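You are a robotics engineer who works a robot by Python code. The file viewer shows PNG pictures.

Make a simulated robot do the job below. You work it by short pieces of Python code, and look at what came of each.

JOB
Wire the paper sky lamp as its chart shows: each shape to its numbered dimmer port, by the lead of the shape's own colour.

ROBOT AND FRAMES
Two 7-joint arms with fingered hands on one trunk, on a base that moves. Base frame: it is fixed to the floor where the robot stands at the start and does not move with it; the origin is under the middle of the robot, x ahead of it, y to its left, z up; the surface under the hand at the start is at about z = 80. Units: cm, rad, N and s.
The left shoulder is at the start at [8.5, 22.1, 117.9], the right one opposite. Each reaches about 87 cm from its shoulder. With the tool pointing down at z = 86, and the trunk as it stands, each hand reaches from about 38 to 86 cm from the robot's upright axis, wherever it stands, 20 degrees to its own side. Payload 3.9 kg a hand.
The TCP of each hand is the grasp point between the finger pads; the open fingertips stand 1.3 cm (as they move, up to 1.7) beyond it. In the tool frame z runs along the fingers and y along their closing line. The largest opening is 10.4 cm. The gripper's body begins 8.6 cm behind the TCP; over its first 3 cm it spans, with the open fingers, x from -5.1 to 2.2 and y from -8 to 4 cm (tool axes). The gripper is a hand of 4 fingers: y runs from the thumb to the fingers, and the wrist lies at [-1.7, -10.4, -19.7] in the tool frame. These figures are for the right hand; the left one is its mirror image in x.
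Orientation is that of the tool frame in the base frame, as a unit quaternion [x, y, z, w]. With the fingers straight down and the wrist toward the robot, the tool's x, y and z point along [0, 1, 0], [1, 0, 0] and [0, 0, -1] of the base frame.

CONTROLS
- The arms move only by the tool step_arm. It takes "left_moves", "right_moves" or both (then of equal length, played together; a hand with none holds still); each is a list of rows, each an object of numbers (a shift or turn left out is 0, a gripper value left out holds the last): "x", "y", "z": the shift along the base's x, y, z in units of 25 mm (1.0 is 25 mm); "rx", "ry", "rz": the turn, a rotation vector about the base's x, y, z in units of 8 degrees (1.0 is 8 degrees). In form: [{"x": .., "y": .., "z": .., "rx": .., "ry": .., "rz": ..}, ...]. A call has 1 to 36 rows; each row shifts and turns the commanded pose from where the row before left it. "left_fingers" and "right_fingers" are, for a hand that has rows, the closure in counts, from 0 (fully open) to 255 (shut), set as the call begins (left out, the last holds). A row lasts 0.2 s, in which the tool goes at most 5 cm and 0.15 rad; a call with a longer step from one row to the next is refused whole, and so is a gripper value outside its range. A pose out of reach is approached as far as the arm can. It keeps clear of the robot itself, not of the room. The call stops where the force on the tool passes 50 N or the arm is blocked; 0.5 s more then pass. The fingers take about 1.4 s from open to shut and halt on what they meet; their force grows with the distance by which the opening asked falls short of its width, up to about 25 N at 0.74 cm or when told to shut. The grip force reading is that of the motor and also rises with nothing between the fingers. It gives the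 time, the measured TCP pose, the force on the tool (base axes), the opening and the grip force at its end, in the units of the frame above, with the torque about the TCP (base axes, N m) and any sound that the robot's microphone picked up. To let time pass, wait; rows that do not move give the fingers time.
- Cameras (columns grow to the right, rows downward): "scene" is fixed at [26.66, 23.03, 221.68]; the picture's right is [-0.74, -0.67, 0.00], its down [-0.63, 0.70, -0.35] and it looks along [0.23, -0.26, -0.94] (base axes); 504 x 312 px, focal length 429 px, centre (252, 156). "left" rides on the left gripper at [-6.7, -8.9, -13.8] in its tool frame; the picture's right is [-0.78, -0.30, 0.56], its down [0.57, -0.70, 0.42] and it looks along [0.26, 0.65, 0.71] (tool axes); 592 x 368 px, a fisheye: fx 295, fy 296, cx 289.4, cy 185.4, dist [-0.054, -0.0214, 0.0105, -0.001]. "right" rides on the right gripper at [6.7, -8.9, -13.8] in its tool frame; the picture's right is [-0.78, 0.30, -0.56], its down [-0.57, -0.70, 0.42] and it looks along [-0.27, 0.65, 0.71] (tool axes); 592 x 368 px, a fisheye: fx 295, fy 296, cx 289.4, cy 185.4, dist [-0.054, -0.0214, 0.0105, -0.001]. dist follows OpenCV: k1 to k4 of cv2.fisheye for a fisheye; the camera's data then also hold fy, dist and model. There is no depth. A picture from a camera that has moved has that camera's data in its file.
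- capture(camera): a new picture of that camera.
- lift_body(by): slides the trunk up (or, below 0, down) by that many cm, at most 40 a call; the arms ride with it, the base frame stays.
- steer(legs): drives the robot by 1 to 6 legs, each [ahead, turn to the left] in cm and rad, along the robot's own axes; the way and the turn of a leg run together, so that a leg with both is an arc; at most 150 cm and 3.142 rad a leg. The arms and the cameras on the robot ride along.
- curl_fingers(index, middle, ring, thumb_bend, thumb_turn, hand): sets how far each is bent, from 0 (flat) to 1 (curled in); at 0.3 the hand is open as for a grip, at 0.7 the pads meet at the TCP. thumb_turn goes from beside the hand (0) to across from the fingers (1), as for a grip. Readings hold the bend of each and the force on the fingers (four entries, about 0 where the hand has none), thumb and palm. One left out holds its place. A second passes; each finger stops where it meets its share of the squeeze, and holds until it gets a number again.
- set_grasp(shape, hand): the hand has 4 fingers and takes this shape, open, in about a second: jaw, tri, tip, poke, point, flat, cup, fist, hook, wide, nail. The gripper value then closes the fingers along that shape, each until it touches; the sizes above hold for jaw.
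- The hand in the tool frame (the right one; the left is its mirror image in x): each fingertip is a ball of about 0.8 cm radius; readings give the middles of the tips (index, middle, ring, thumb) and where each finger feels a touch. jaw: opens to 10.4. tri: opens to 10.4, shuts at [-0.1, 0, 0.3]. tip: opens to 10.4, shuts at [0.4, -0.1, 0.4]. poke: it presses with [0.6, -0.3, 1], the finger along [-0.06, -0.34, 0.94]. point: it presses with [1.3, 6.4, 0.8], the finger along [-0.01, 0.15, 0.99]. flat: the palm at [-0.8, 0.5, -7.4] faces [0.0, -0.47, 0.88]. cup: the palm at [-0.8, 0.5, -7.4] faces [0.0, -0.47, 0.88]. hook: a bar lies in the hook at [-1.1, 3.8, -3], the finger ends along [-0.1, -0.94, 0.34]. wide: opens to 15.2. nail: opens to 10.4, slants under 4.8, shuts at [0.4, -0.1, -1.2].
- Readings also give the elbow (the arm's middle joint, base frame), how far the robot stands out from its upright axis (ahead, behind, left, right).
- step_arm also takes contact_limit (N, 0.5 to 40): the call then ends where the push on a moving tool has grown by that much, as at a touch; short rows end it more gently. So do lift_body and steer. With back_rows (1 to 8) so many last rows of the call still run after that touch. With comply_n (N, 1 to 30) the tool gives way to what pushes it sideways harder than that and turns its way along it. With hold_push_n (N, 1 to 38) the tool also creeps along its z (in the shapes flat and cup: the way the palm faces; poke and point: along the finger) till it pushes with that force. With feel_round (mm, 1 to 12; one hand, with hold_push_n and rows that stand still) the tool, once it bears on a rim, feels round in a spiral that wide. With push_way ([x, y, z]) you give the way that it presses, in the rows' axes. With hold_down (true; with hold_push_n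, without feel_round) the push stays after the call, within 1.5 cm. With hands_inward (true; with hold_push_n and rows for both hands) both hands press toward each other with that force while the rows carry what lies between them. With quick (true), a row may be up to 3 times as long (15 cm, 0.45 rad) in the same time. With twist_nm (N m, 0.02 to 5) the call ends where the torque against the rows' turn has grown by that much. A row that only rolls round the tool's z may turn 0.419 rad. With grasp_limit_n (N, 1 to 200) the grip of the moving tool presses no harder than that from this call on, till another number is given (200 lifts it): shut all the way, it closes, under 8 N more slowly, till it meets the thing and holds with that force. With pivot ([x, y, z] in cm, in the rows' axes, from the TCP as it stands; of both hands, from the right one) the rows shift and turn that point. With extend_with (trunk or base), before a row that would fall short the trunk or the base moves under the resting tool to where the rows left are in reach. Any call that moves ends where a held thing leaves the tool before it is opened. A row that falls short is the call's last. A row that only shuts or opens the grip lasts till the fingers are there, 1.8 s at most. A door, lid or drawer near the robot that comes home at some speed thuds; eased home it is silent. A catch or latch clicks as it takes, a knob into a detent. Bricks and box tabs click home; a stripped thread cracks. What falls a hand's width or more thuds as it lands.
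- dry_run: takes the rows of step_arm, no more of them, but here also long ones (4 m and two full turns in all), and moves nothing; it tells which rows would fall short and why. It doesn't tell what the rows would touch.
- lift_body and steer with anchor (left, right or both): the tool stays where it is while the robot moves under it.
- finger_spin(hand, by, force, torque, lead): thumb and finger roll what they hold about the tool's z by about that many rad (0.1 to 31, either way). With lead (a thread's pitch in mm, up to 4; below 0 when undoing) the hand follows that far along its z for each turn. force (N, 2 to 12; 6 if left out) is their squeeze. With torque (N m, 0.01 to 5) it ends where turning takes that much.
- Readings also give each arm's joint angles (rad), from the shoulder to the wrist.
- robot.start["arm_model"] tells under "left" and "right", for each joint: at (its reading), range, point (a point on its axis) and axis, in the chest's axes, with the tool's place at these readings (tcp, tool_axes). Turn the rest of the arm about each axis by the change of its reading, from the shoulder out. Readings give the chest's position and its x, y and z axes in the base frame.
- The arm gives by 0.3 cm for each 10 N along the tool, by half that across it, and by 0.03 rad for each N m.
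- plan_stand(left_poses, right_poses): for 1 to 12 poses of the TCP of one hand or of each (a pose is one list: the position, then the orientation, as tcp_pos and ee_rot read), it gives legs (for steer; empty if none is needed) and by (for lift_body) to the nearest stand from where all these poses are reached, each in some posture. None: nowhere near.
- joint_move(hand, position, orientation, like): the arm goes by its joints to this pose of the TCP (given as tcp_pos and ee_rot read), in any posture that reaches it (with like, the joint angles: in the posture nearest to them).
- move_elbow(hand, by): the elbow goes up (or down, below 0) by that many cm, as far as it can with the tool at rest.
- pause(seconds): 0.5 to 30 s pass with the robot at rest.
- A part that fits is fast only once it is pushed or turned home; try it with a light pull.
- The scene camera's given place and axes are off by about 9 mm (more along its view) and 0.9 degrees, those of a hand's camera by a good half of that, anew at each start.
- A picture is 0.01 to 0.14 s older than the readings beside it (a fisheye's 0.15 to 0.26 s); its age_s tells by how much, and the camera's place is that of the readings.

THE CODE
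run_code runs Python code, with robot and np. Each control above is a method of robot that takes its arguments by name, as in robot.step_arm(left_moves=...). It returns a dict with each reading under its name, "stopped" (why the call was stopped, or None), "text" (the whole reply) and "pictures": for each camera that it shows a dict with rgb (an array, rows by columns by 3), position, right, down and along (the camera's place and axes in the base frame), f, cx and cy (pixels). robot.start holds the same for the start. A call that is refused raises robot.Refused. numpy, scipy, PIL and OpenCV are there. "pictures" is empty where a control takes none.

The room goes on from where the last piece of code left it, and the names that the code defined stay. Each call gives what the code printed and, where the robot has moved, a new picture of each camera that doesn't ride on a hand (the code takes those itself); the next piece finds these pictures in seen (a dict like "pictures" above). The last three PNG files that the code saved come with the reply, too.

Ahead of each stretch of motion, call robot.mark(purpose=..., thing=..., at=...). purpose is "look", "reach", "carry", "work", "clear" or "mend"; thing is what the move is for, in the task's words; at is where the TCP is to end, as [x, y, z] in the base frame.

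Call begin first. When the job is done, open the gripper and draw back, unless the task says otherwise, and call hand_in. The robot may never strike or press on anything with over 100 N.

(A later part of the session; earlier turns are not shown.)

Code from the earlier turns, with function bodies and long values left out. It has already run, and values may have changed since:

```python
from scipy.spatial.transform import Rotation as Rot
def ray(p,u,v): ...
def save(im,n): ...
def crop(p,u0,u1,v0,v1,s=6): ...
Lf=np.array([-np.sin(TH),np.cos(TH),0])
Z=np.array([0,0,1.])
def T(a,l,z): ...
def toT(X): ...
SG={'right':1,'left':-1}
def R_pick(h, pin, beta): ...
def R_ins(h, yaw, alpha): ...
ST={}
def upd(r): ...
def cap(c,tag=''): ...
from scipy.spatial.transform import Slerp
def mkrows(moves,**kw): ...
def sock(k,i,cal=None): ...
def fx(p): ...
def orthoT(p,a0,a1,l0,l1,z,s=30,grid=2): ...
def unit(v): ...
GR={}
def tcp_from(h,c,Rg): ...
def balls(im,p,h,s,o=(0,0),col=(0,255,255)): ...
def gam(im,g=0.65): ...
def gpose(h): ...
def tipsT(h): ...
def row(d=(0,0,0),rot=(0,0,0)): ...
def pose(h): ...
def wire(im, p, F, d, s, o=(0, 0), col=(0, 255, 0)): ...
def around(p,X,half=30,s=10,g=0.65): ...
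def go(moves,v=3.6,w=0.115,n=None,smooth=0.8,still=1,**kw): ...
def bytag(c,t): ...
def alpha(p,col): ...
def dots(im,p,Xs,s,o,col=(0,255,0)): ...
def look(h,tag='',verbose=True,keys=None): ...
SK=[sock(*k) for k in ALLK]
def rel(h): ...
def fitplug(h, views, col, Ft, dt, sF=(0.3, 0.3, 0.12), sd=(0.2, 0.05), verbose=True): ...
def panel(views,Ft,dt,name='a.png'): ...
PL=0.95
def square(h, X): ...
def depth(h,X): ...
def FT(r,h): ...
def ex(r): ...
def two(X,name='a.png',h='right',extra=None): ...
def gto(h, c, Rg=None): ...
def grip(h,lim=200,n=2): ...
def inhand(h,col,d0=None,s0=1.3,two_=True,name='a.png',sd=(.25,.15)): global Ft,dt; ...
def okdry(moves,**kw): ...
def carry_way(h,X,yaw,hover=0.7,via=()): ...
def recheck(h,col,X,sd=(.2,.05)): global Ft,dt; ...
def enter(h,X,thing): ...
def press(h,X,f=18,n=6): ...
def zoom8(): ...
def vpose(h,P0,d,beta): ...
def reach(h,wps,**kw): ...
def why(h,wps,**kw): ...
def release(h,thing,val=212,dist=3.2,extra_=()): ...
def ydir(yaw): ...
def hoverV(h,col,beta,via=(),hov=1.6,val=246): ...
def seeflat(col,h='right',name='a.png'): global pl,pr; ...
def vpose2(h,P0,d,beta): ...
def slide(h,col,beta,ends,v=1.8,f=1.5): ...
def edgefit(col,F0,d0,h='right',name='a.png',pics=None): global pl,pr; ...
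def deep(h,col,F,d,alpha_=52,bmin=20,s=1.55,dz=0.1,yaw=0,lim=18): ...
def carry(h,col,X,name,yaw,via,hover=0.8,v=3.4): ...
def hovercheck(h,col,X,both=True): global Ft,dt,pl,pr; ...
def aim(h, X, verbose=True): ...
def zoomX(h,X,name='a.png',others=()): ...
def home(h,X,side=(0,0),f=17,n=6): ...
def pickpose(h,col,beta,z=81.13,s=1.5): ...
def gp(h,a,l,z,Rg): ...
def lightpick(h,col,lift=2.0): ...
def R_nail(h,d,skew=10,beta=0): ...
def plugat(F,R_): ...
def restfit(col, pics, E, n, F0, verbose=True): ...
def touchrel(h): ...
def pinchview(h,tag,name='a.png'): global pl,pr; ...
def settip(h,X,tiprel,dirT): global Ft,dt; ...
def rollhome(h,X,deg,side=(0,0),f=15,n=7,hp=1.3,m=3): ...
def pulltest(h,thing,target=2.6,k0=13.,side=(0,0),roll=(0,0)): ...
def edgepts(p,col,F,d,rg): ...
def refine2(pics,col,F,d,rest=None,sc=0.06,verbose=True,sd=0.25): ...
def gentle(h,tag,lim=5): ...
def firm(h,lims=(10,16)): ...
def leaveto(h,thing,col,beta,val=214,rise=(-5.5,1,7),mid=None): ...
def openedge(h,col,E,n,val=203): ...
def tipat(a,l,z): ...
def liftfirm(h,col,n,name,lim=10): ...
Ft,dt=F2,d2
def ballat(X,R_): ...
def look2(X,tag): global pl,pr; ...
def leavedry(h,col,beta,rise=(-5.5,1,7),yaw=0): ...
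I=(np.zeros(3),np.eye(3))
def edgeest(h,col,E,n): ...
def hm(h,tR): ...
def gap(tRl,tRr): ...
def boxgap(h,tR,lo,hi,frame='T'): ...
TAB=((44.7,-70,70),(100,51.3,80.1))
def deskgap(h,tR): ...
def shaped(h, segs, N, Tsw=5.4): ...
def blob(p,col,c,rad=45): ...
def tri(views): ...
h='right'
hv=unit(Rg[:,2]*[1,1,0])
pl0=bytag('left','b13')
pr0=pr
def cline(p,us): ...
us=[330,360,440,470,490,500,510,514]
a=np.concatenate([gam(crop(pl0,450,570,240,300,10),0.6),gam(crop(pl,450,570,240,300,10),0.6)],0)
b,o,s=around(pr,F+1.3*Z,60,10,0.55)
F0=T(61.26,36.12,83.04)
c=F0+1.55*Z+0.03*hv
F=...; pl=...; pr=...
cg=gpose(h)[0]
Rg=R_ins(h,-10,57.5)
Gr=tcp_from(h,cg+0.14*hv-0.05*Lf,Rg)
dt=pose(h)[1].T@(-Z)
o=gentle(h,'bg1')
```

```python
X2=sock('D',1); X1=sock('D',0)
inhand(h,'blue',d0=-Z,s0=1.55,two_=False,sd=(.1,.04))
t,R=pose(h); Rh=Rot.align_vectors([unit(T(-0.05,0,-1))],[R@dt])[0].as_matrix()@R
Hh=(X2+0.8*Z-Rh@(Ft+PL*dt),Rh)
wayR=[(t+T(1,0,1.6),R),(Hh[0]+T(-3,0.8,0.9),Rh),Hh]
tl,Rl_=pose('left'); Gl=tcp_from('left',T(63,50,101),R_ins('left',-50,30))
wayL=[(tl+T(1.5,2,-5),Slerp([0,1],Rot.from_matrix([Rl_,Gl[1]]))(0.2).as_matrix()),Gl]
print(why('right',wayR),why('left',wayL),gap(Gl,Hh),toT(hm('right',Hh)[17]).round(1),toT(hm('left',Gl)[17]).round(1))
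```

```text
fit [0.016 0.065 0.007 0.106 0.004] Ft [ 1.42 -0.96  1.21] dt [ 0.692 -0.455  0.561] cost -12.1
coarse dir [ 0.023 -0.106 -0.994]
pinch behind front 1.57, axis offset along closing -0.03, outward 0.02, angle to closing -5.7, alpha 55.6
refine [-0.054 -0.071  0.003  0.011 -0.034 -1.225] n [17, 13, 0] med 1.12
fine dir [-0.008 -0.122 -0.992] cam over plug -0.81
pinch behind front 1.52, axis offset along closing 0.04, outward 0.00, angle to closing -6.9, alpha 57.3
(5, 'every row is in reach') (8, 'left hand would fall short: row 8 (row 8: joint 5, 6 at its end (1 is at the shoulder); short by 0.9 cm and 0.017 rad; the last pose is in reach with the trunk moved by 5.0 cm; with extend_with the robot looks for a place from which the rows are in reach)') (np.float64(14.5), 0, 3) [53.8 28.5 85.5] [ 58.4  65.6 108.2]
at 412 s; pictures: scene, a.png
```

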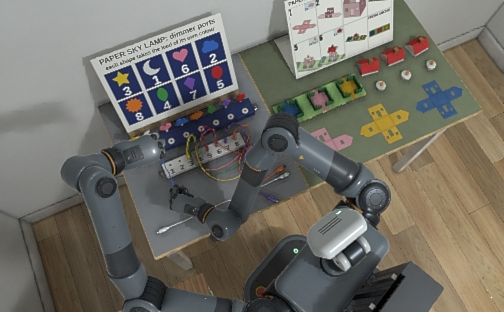

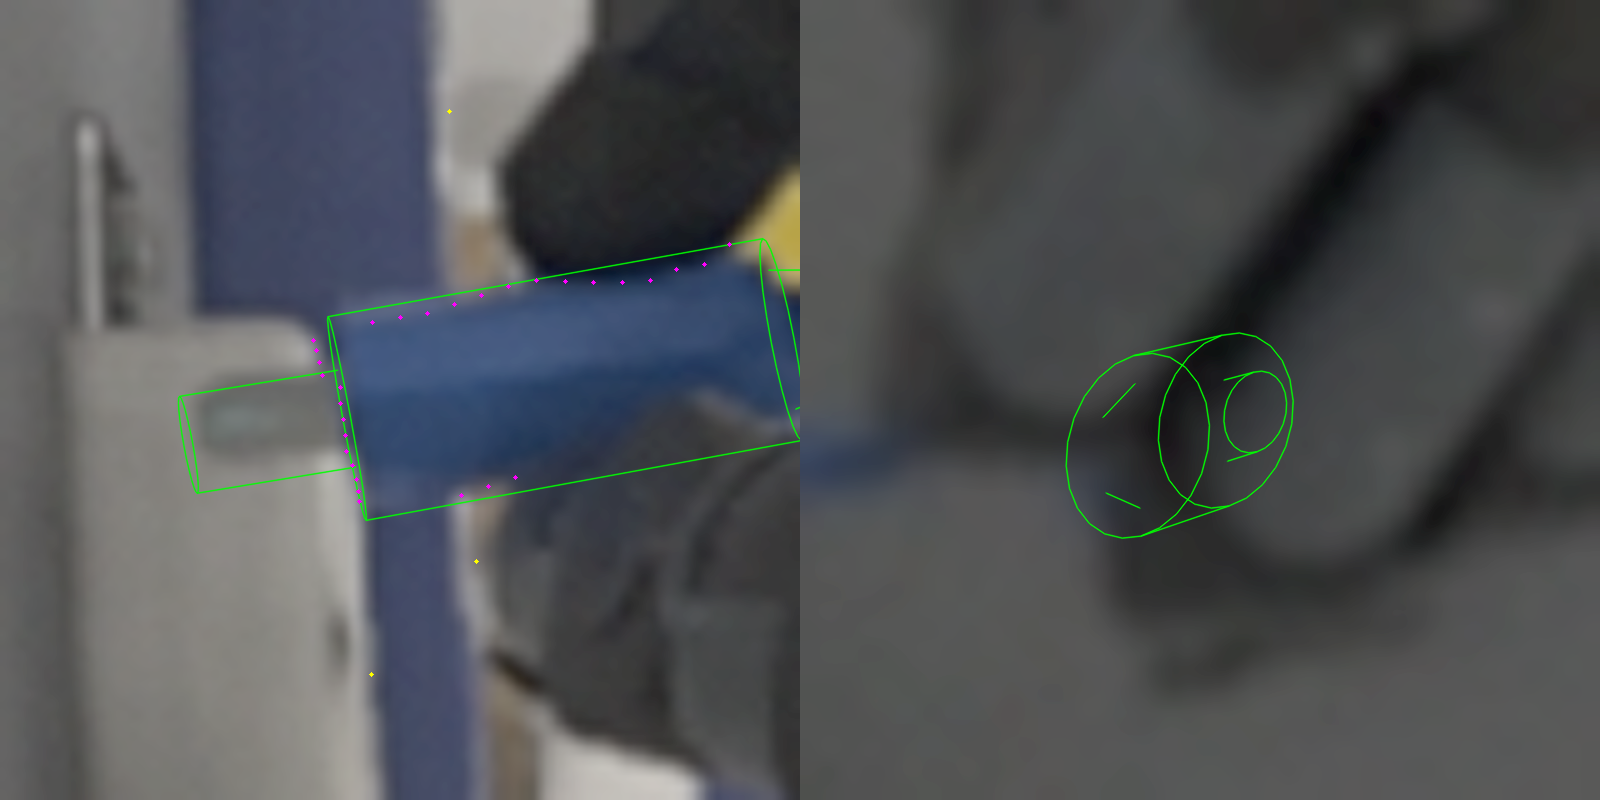

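```python
def bytip(h,p,uv,al,off=0.0):
    # plug axis through the pinch centre and the pin tip seen at uv, at the angle al to the fingers
    global Ft,dt
    t,R=pose(h); q=fx(p); o=R.T@(q['position']-t); d=R.T@ray(q,*uv); tips=np.array(ST[h+'_fingertips']); cm=(tips[0]+tips[3])/2; e=unit(tips[0]-tips[3]); zf=unit(Z-e*e[2])
    ss=np.linspace(14,20,1201); X=o+ss[:,None]*d; V=X-cm; an=np.degrees(np.arctan2(V@np.cross(e,zf)*SG[h],V@zf)); j=np.argmin(abs(an-al))
    dt=unit(V[j]); Ft=X[j]-PL*dt; rel(h)
t,R=pose(h); _,o,s=around(pr,t+R@Ft-0.4*(R@dt),40,10)
bytip(h,pr,(np.array([192,417.])+.5)/s-.5+o,57.5); print(toT(R@dt).round(3))
Rh=Rot.align_vectors([unit(T(-0.05,0,-1))],[R@dt])[0].as_matrix()@R
Hh=(X2+0.8*Z-Rh@(Ft+PL*dt),Rh)
wayR=[(t+T(1,0,1.6),R),(Hh[0]+T(-3,0.8,0.9),Rh),Hh]
Gl=tcp_from('left',T(63,49,100),R_ins('left',-40,35))
wayL=[(tl+T(1.5,2,-5),Slerp([0,1],Rot.from_matrix([Rl_,Gl[1]]))(0.2).as_matrix()),Gl]
mv={'right':wayR,'left':wayL}
if okdry(mv,v=2.2):
    robot.mark(purpose='carry',thing='blue lead plug to dimmer port 2',at=Hh[0].round(1).tolist())
    a=mkrows(mv,v=2.2,smooth=0.6); n=len(a['left_moves'])
    r=upd(robot.step_arm(right_moves=[row()]+a['right_moves']+[row()]*2,left_moves=a['left_moves']+[row()]*3,right_fingers=255,grasp_limit_n=11)); print(ex(r)); touchrel(h)
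    pr=look('right','bh',verbose=False); pl=look('left','bh',verbose=False); print(len(pr['ob']),len(pl['ob']))
    t,R=pose(h); panel([(pr,(t,R)),(pl,(t,R))],Ft,dt); print(depth(h,X2))
    save(np.concatenate([gam(crop(pr,0,592,0,368,2),0.6),gam(crop(pl,0,592,0,368,2),0.6)],0),'b.png')
```

```text
pinch behind front 1.47, axis offset along closing -0.00, outward 0.00, angle to closing -2.3, alpha 57.5
[-0.005 -0.042 -0.999]
[]
touch outward [0.03 0.12] gap 2.22 [9.9, 0.1, 0.1, 0.0, 9.9, 0.0]
0 4
[ 0.11 -0.    0.9 ]
at 416 s; pictures: scene, a.png, b.png
```

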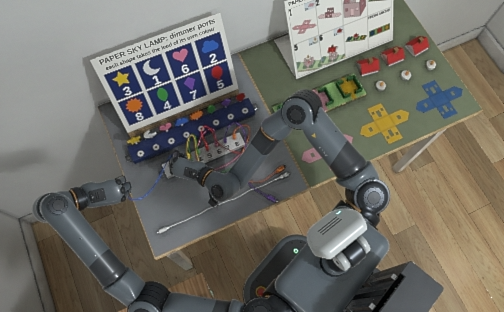

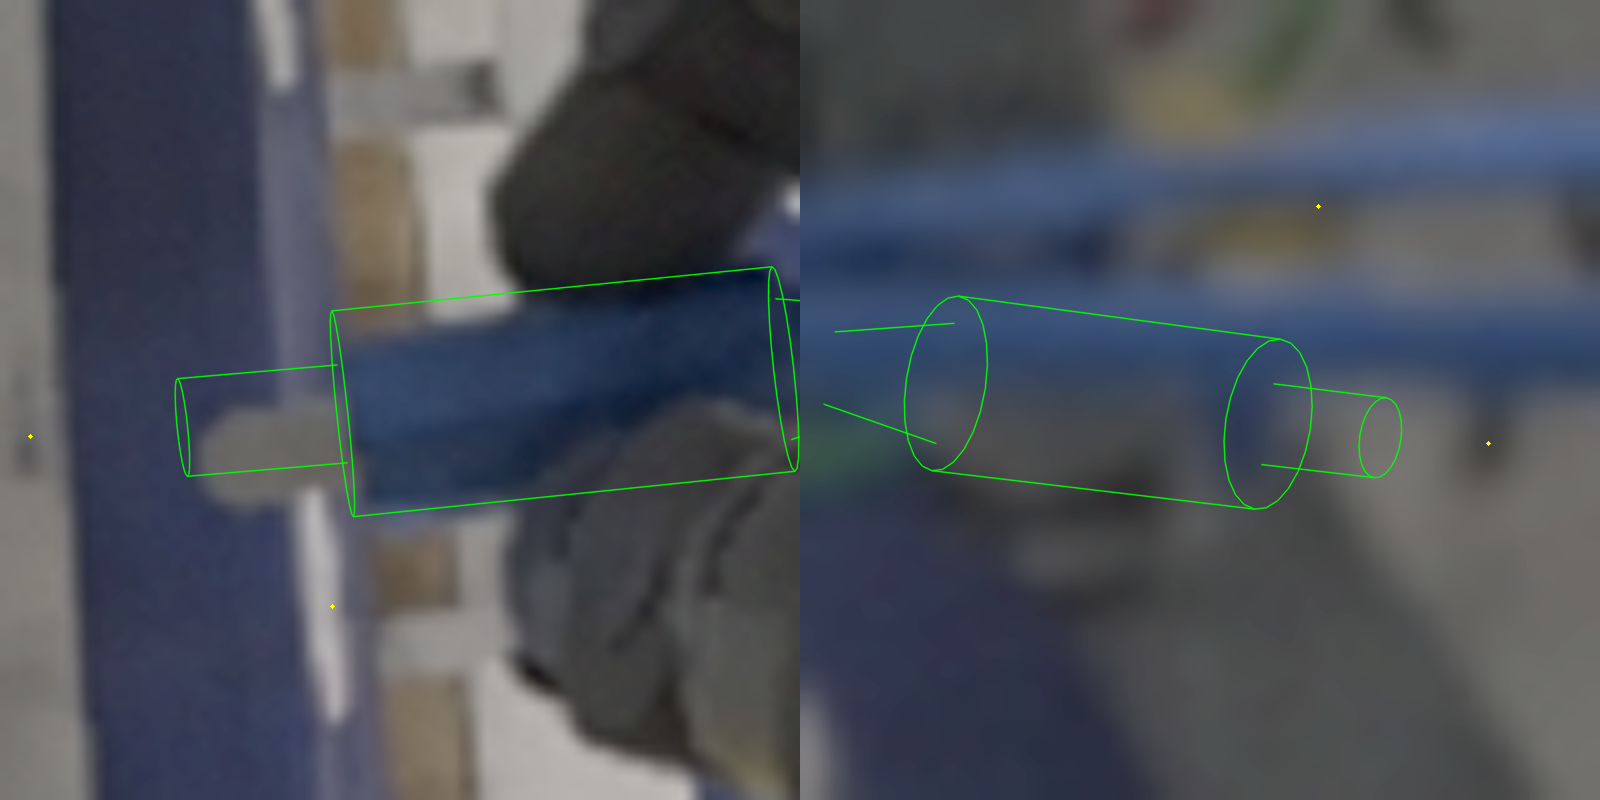

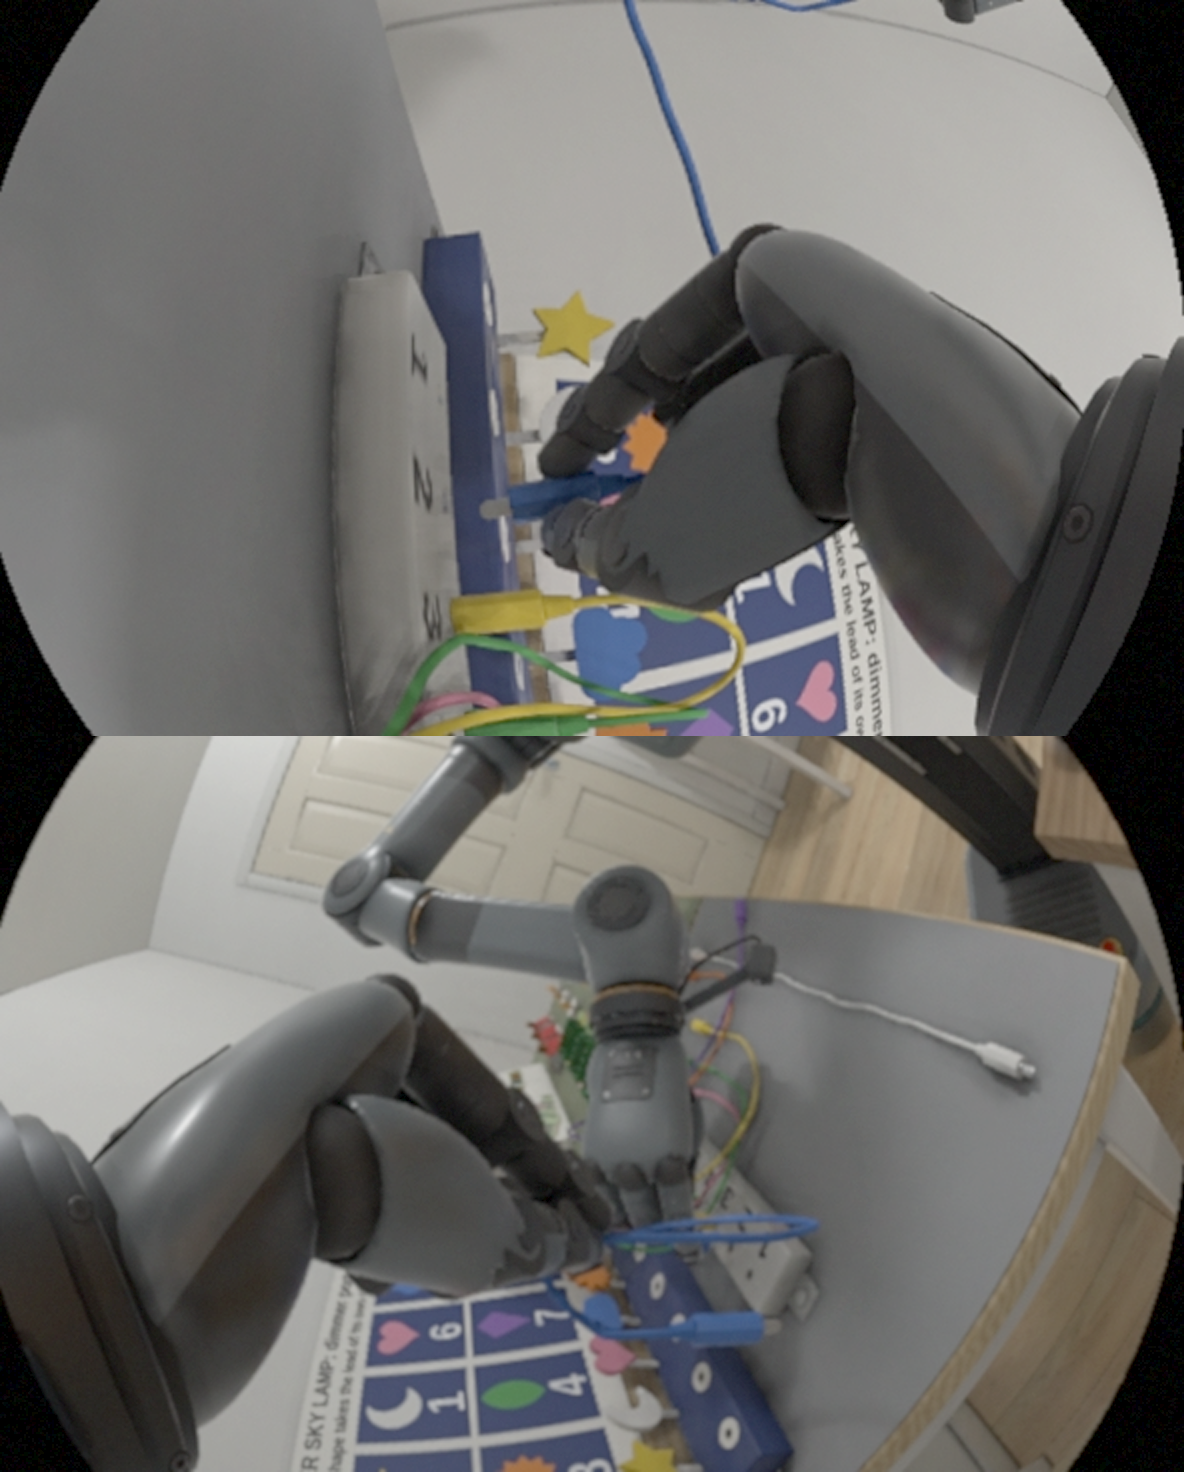

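```python
t,R=pose(h); _,o,s=around(pr,t+R@Ft-0.4*(R@dt),40,10); uvt=(np.array([196,462.])+.5)/s-.5+o
ims=[]
acc=np.mean([cap('left','bh2')['rgb'].astype(float) for i in range(6)],0); pl2=dict(pl); pl2['rgb']=acc.astype(np.uint8)
for al in (57.5,50):
    bytip(h,pr,uvt,al); print(depth(h,X2),toT(R@dt).round(3))
    a,o2,s2=around(pl2,X2+1.2*Z,14,28,1.0); a=np.clip((a.astype(float)-25)*3.0,0,255).astype(np.uint8).copy()
    ims.append(dots(wire(a,pl,t+R@Ft,R@dt,s2,o2),pl,SK,s2,o2,(255,255,0)))
save(np.concatenate(ims,1),'a.png')
```

```text
pinch behind front 1.53, axis offset along closing 0.00, outward 0.00, angle to closing -3.7, alpha 57.5
[ 0.14 -0.21  0.96] [-0.054 -0.066 -0.996]
pinch behind front 1.59, axis offset along closing 0.00, outward 0.00, angle to closing -1.4, alpha 50.0
[ 0.47 -0.15  0.91] [ 0.08  -0.041 -0.996]
at 416 s; pictures: a.png
```

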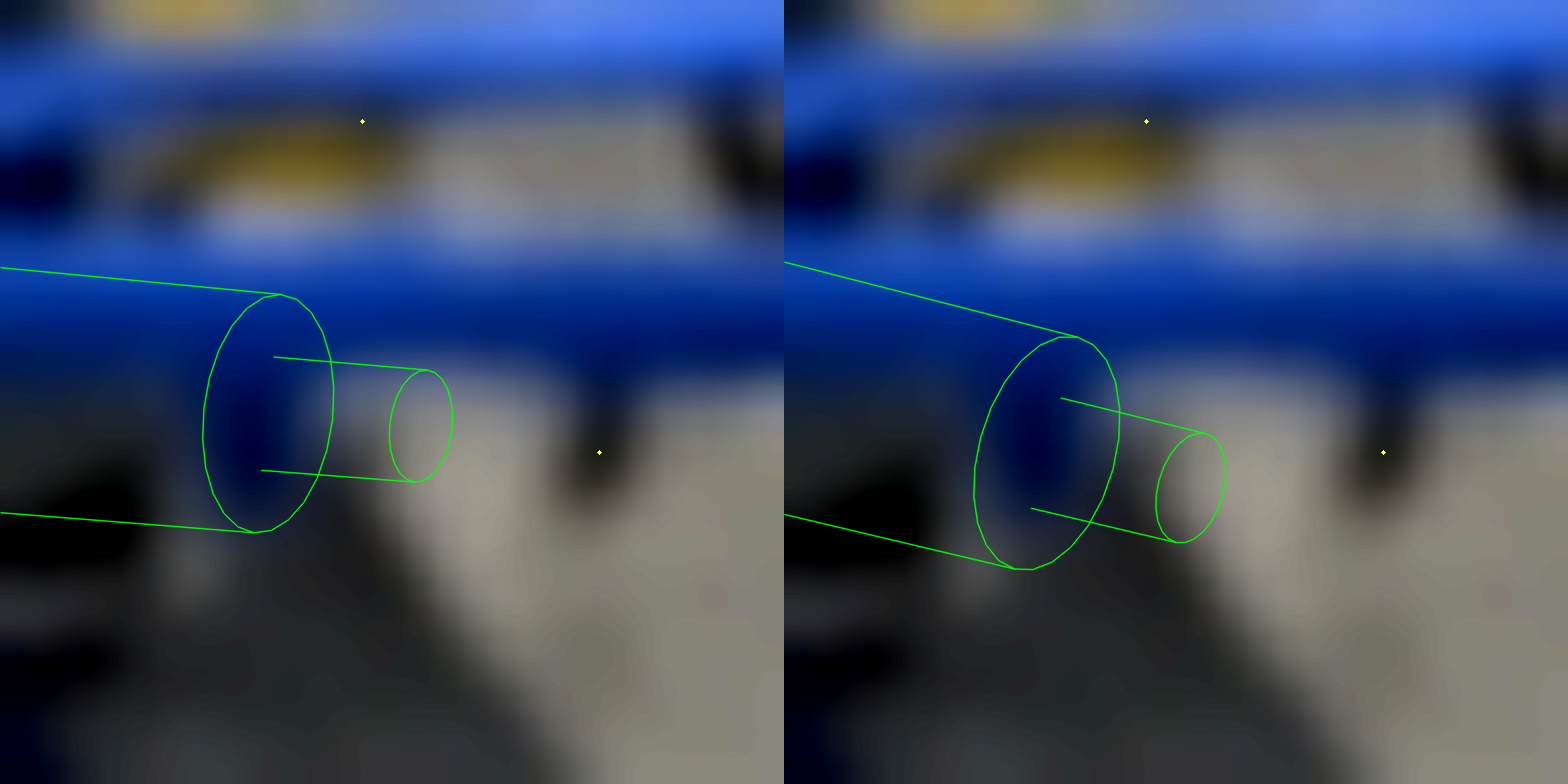

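```python
bytip(h,pr,uvt,57); dd=toT(R@dt); tp=depth(h,X2); settip(h,X2,(tp[0],tp[1]-0.03,tp[2]),dd)
r=enter(h,X2,'blue lead plug into dimmer port 2'); touchrel(h); look2(X2,'be1')
```

```text
pinch behind front 1.53, axis offset along closing 0.00, outward 0.00, angle to closing -3.6, alpha 57.1
enter [-0.22  0.08 -0.39] ('F', [-0.5, 0.7, 2.0], 'mean', None) []
touch outward [0.01 0.04] gap 2.12 [10.4, 0.0, 0.0, 0.0, 10.1, 0.0]
at 418 s; pictures: scene, a.png
```

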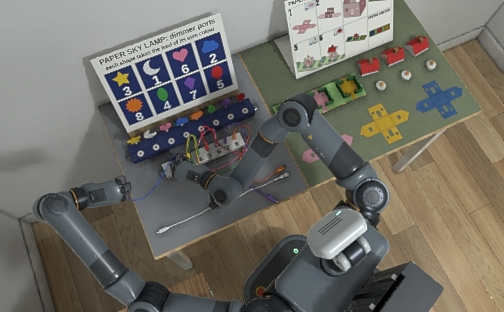

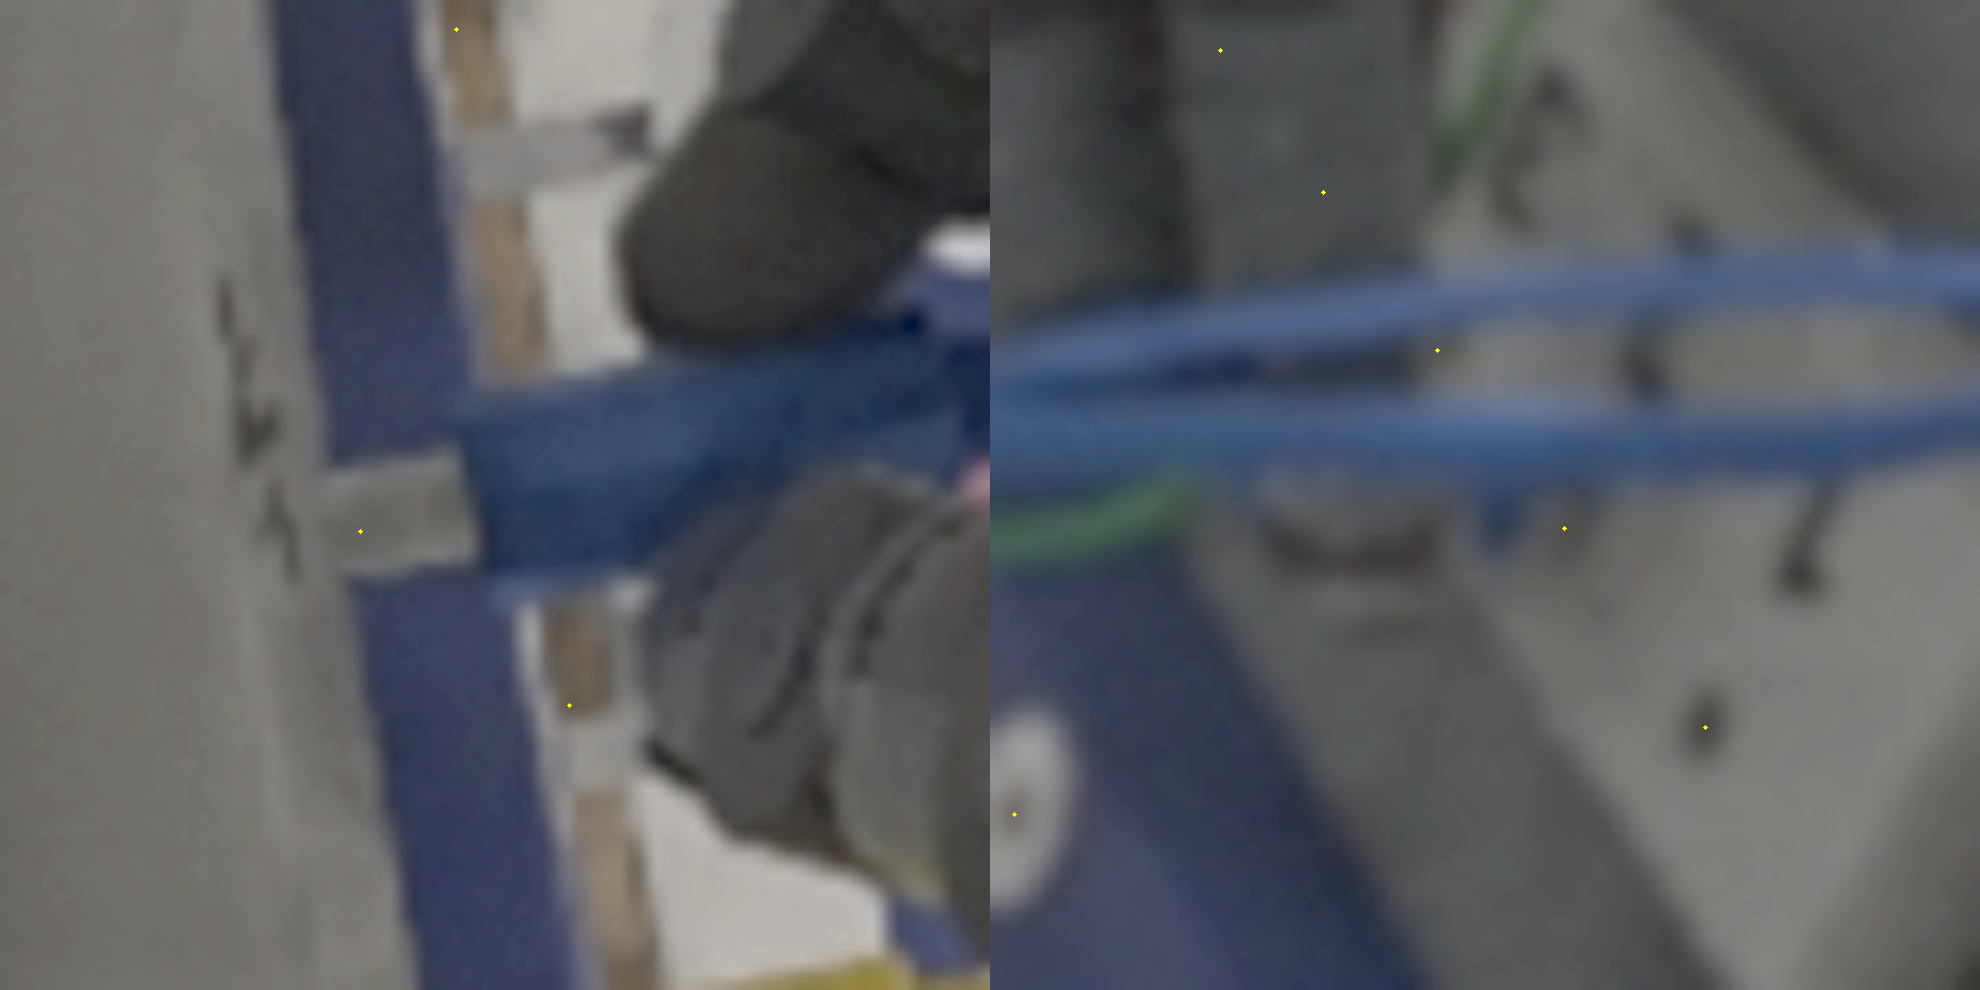

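```python
r=upd(robot.step_arm(right_moves=[row(T(0.06,-0.02,0))],right_fingers=255,grasp_limit_n=13))
r=rollhome(h,X2,(2,0),side=(0.06,-0.04),f=14,n=8,hp=1.0,m=3); touchrel(h); look2(X2,'be2')
```

```text
roll [-0.05  0.08 -1.19] ('F', [-0.3, 1.0, 7.7], 'mean', [-0.6, 1.7, 9.4]) [13.4, 0.0, 0.0, 0.0, 12.3, 0.1] ['heard: snap']
touch outward [-0.13 -0.01] gap 2.14 [13.4, 0.0, 0.0, 0.0, 12.3, 0.1]
at 421 s; pictures: scene, a.png
```

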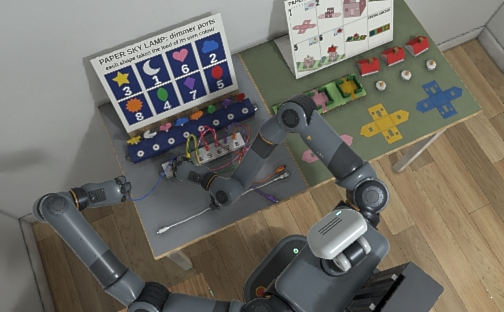

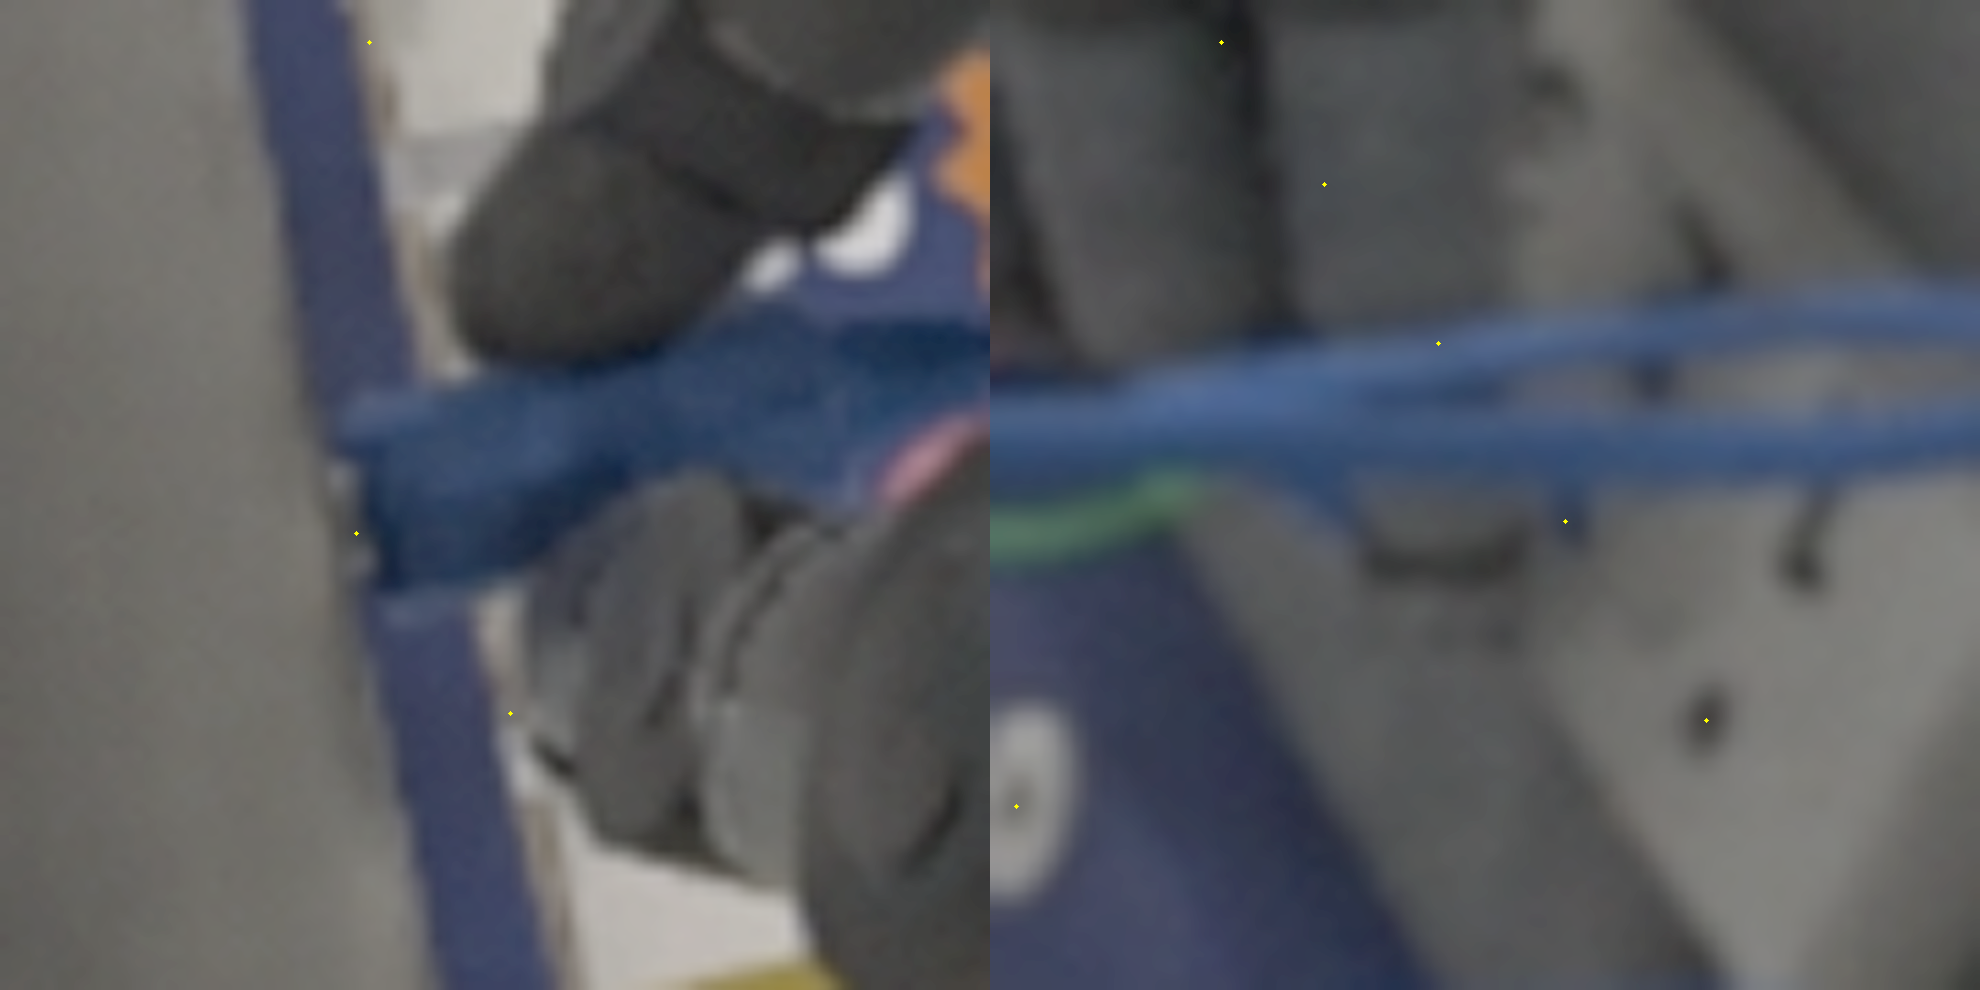

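```python
F_=pulltest(h,'blue lead plug in dimmer port 2',side=(0,0.06),roll=(-2,0)); touchrel(h); look2(X2,'be3')
```

```text
up 0.59 [-0.8  0.8 -0.3] z 84.02 []
up 0.70 [-0.9  0.1 -2. ] z 84.06 []
up 0.76 [-1.2  0.5 -3.8] z 84.29 []
touch outward [-0.07  0.01] gap 2.19 [13.6, 0.1, 0.1, 0.0, 12.9, 0.0]
at 424 s; pictures: scene, a.png
```

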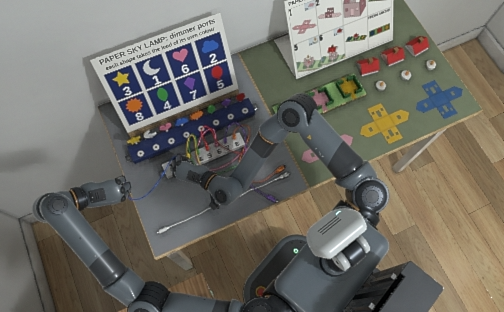

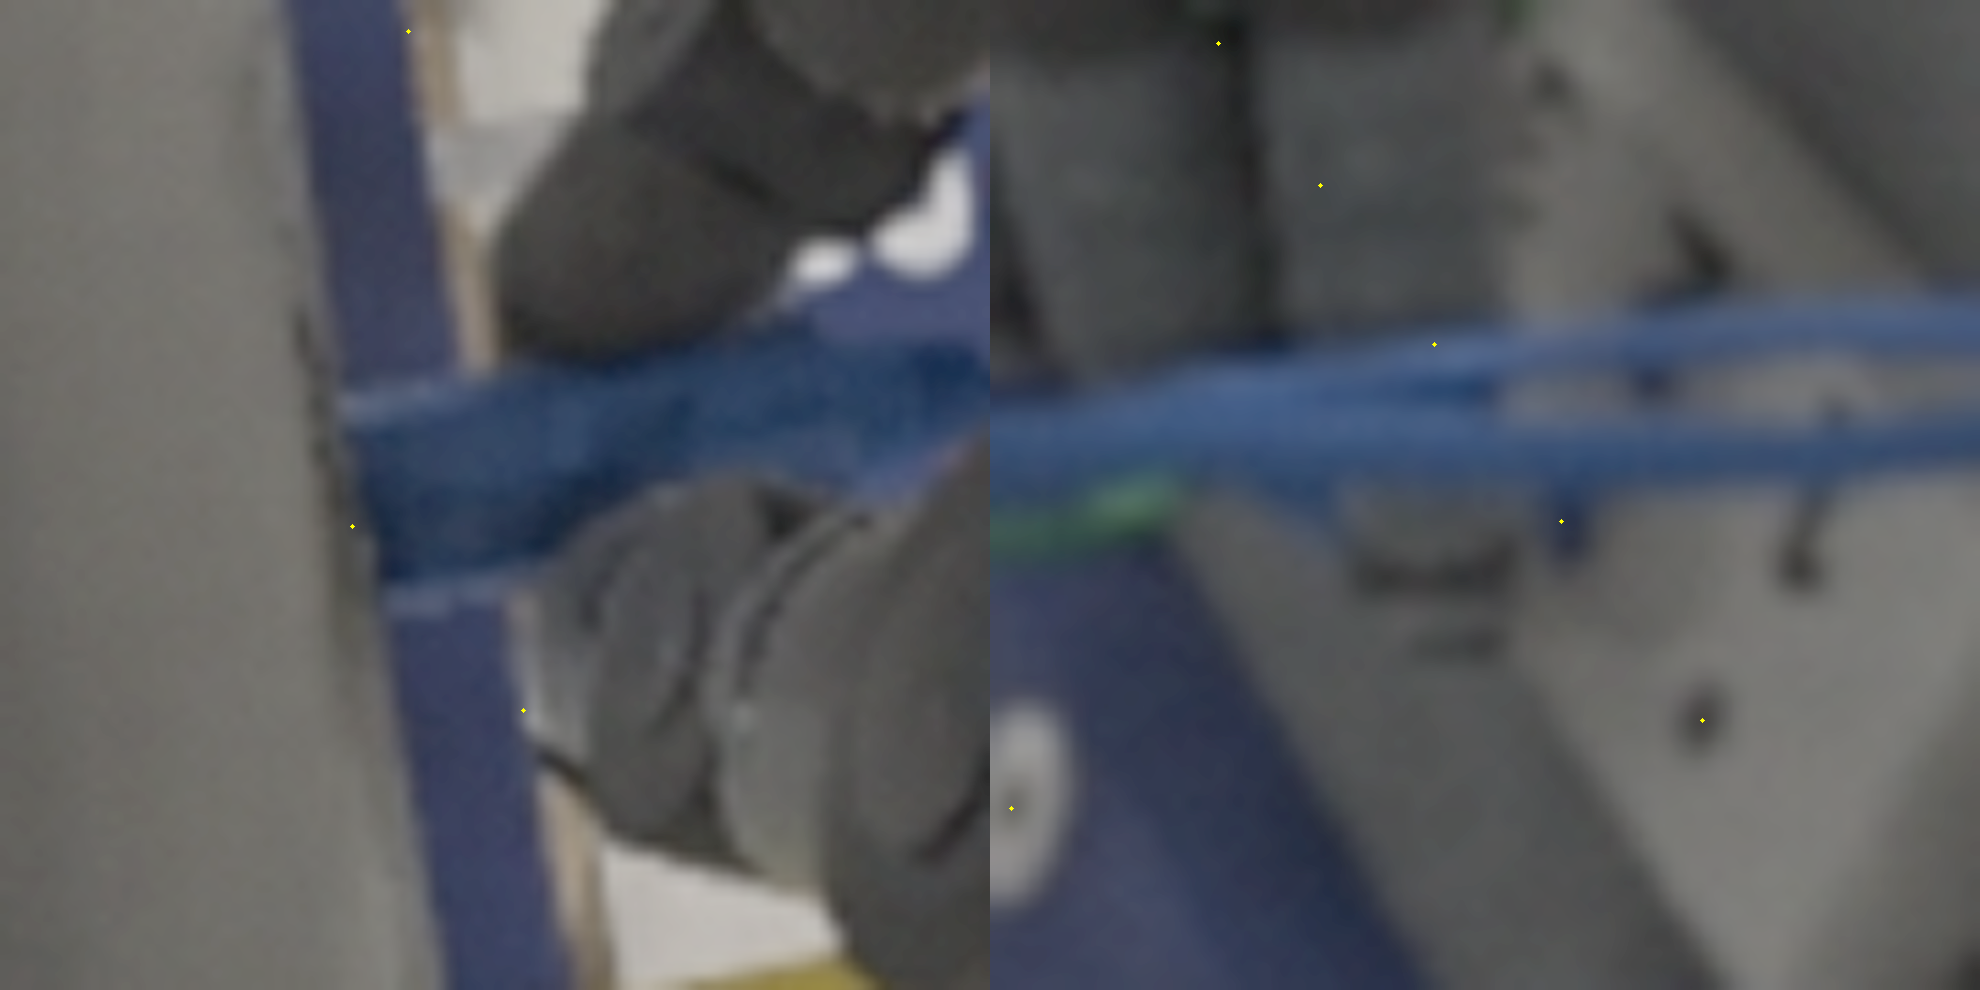

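```python
tl,Rl_=pose('left'); tr,Rr_=pose('right')
b=tr-Rr_@GR['right'][1][:,2]*3.2+T(0,0,0.8)
Wr=tcp_from('right',T(58,17,97),R_pick('right',ydir(15),38)); S1=Slerp([0,1],Rot.from_matrix([Rr_,Wr[1]]))
wayR=[(b,Rr_),(tr+T(-7,-1,8),S1(0.15).as_matrix()),Wr]
print(why('right',wayR))
for beta in (0,10,-10):
    Rg=R_pick('left',-Lf,beta); G0=tcp_from('left',T(61,49,89),Rg); G1=tcp_from('left',T(61,48.3,83),Rg); G2=tcp_from('left',T(61,46,81.5),Rg); G3=tcp_from('left',T(61,42.85,81.3),Rg)
    S2=Slerp([0,1],Rot.from_matrix([Rl_,G0[1]])); wayL=[(T(62,51,97),S2(0.5).as_matrix()),G0,G1,G2,G3]
    print(beta,np.degrees(Rot.from_matrix(G0[1]@Rl_.T).magnitude()).round(),why('left',wayL),gap(G3,Wr),boxgap('left',G3,*TAB))
    Ob=tcp_from('left',T(57,64,91),R_pick('left',-Lf,beta+10)); print(why('left',wayL+[(G3[0]+5*Z,G3[1]),Ob]))
p0=bytag('left','y0'); Rg=p0['pose'][1]@GR['left'][1]; print(toT(Rg[:,0]).round(2),toT(Rg[:,2]).round(2))
```

```text
(22, 'right hand would fall short: row 17, 18, 19, 20, 21, 22 (row 17: joint 4, 6 at its end (1 is at the shoulder); short by 0.6 cm and 0.052 rad; another posture of the arm reaches the last pose; with extend_with the robot looks for a place from which the rows are in reach)')
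0 133.0 (26, 'every row is in reach') (np.float64(12.5), 17, 10) (np.float64(0.3), 10)
(33, 'every row is in reach')
10 134.0 (26, 'every row is in reach') (np.float64(14.8), 17, 10) (np.float64(0.3), 10)
(33, 'every row is in reach')
-10 131.0 (25, 'every row is in reach') (np.float64(10.7), 17, 10) (np.float64(0.2), 10)
(33, 'every row is in reach')
[ 0.89  0.42 -0.17] [-0.04 -0.31 -0.95]
at 424 s; pictures: scene
```

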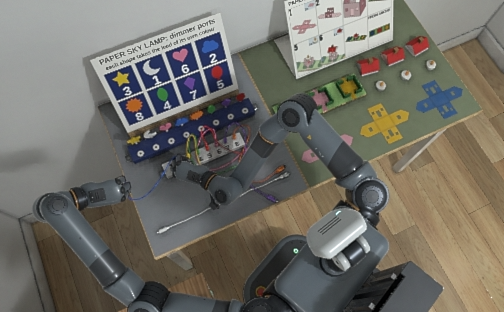

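```python
Rg=R_pick('left',-Lf,22); G0=tcp_from('left',T(61,49.5,89),Rg); G1=tcp_from('left',T(61,48.5,83.5),Rg); G2=tcp_from('left',T(61,46,81.7),Rg); G3=tcp_from('left',T(61,42.85,81.3),Rg)
S2=Slerp([0,1],Rot.from_matrix([Rl_,G0[1]])); wayL=[(T(62,52,97),S2(0.5).as_matrix()),G0,G1,G2,G3]; print(why('left',wayL),boxgap('left',G3,*TAB))
Gfin=tcp_from('right',T(61,52.8,80.5),R_pick('right',Lf,39))
for P in (T(60,24,92),T(62,22,93),T(60,27,92)):
  for f in (0.5,0.8,1.0):
    S1=Slerp([0,1],Rot.from_matrix([Rr_,Gfin[1]])); Wr=(P,S1(f).as_matrix())
    wayR=[(b,Rr_),(tr+T(-7,-1,7),S1(0.12).as_matrix()),Wr]
    print(toT(P).round(),f,why('right',wayR)[1][:60],gap(G3,Wr),gap(G0,Wr),reach('right',wayR+[(Gfin[0]+T(0,-4,5),Gfin[1]),Gfin]))
```

```text
(26, 'every row is in reach') (np.float64(0.3), 0)
[60. 24. 92.] 0.5 every row is in reach (np.float64(10.9), 17, 17) (np.float64(16.7), 17, 17) True
[60. 24. 92.] 0.8 every row is in reach (np.float64(11.5), 17, 17) (np.float64(15.4), 17, 17) True
[60. 24. 92.] 1.0 every row is in reach (np.float64(12.1), 17, 11) (np.float64(17.5), 17, 17) True
[62. 22. 93.] 0.5 every row is in reach (np.float64(11.7), 17, 17) (np.float64(17.5), 17, 17) True
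[62. 22. 93.] 0.8 every row is in reach (np.float64(13.2), 17, 17) (np.float64(17.1), 17, 17) True
[62. 22. 93.] 1.0 every row is in reach (np.float64(14.2), 17, 11) (np.float64(19.6), 17, 17) True
[60. 27. 92.] 0.5 every row is in reach (np.float64(8.7), 17, 17) (np.float64(14.1), 17, 17) True
[60. 27. 92.] 0.8 every row is in reach (np.float64(9.2), 17, 17) (np.float64(12.5), 17, 17) True
[60. 27. 92.] 1.0 every row is in reach (np.float64(9.2), 17, 11) (np.float64(14.5), 17, 17) True
at 424 s; pictures: scene
```

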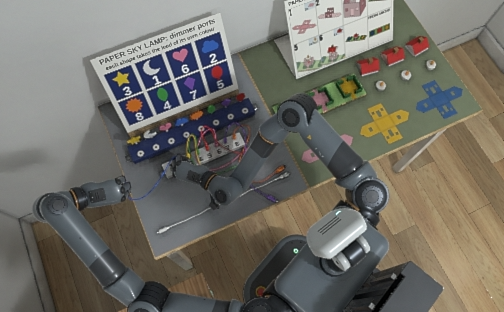

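```python
Wr=(T(60,27,92),S1(0.9).as_matrix()); wayR=[(b,Rr_),(tr+T(-7,-1,7),S1(0.12).as_matrix()),Wr]
aR=mkrows({'right':wayR},v=3.0,smooth=0.5)['right_moves']; aL=mkrows({'left':wayL},v=2.0,w=0.13,smooth=0.6)['left_moves']; print(len(aR),len(aL))
robot.mark(purpose='clear',thing='blue lead plug in dimmer port 2',at=wayR[1][0].round(1).tolist())
r=upd(robot.step_arm(right_moves=[row(T(0,0,-0.12)),row()]+aR[:4],right_fingers=214)); print(ex(r))
robot.mark(purpose='carry',thing='blue lead: lay its free plug at the table edge',at=G3[0].round(1).tolist())
n=len(aL)+2
r=upd(robot.step_arm(right_moves=aR[4:]+[row()]*(n-len(aR)+4),left_moves=aL+[row()]*2)); print(ex(r),FT(r,'left'),tipsT('left')[[0,3]].round(2))
pr=look('right','bl',verbose=False); pl=look('left','bl',verbose=False); ps=cap('scene','s')
save(np.concatenate([gam(crop(pr,0,592,0,368,2),0.6),gam(crop(pl,0,592,0,368,2),0.6)],0),'b.png')
save(orthoT(ps,44,84,14,60,80.6,s=24),'a.png')
```

```text
19 26
[]
[] ('F', [0.8, -0.5, -0.8], 'mean', [-0.2, -0.3, -0.3]) [[61.52 42.85 81.34]
 [60.55 43.21 81.13]]
at 431 s; pictures: scene, b.png, a.png
```

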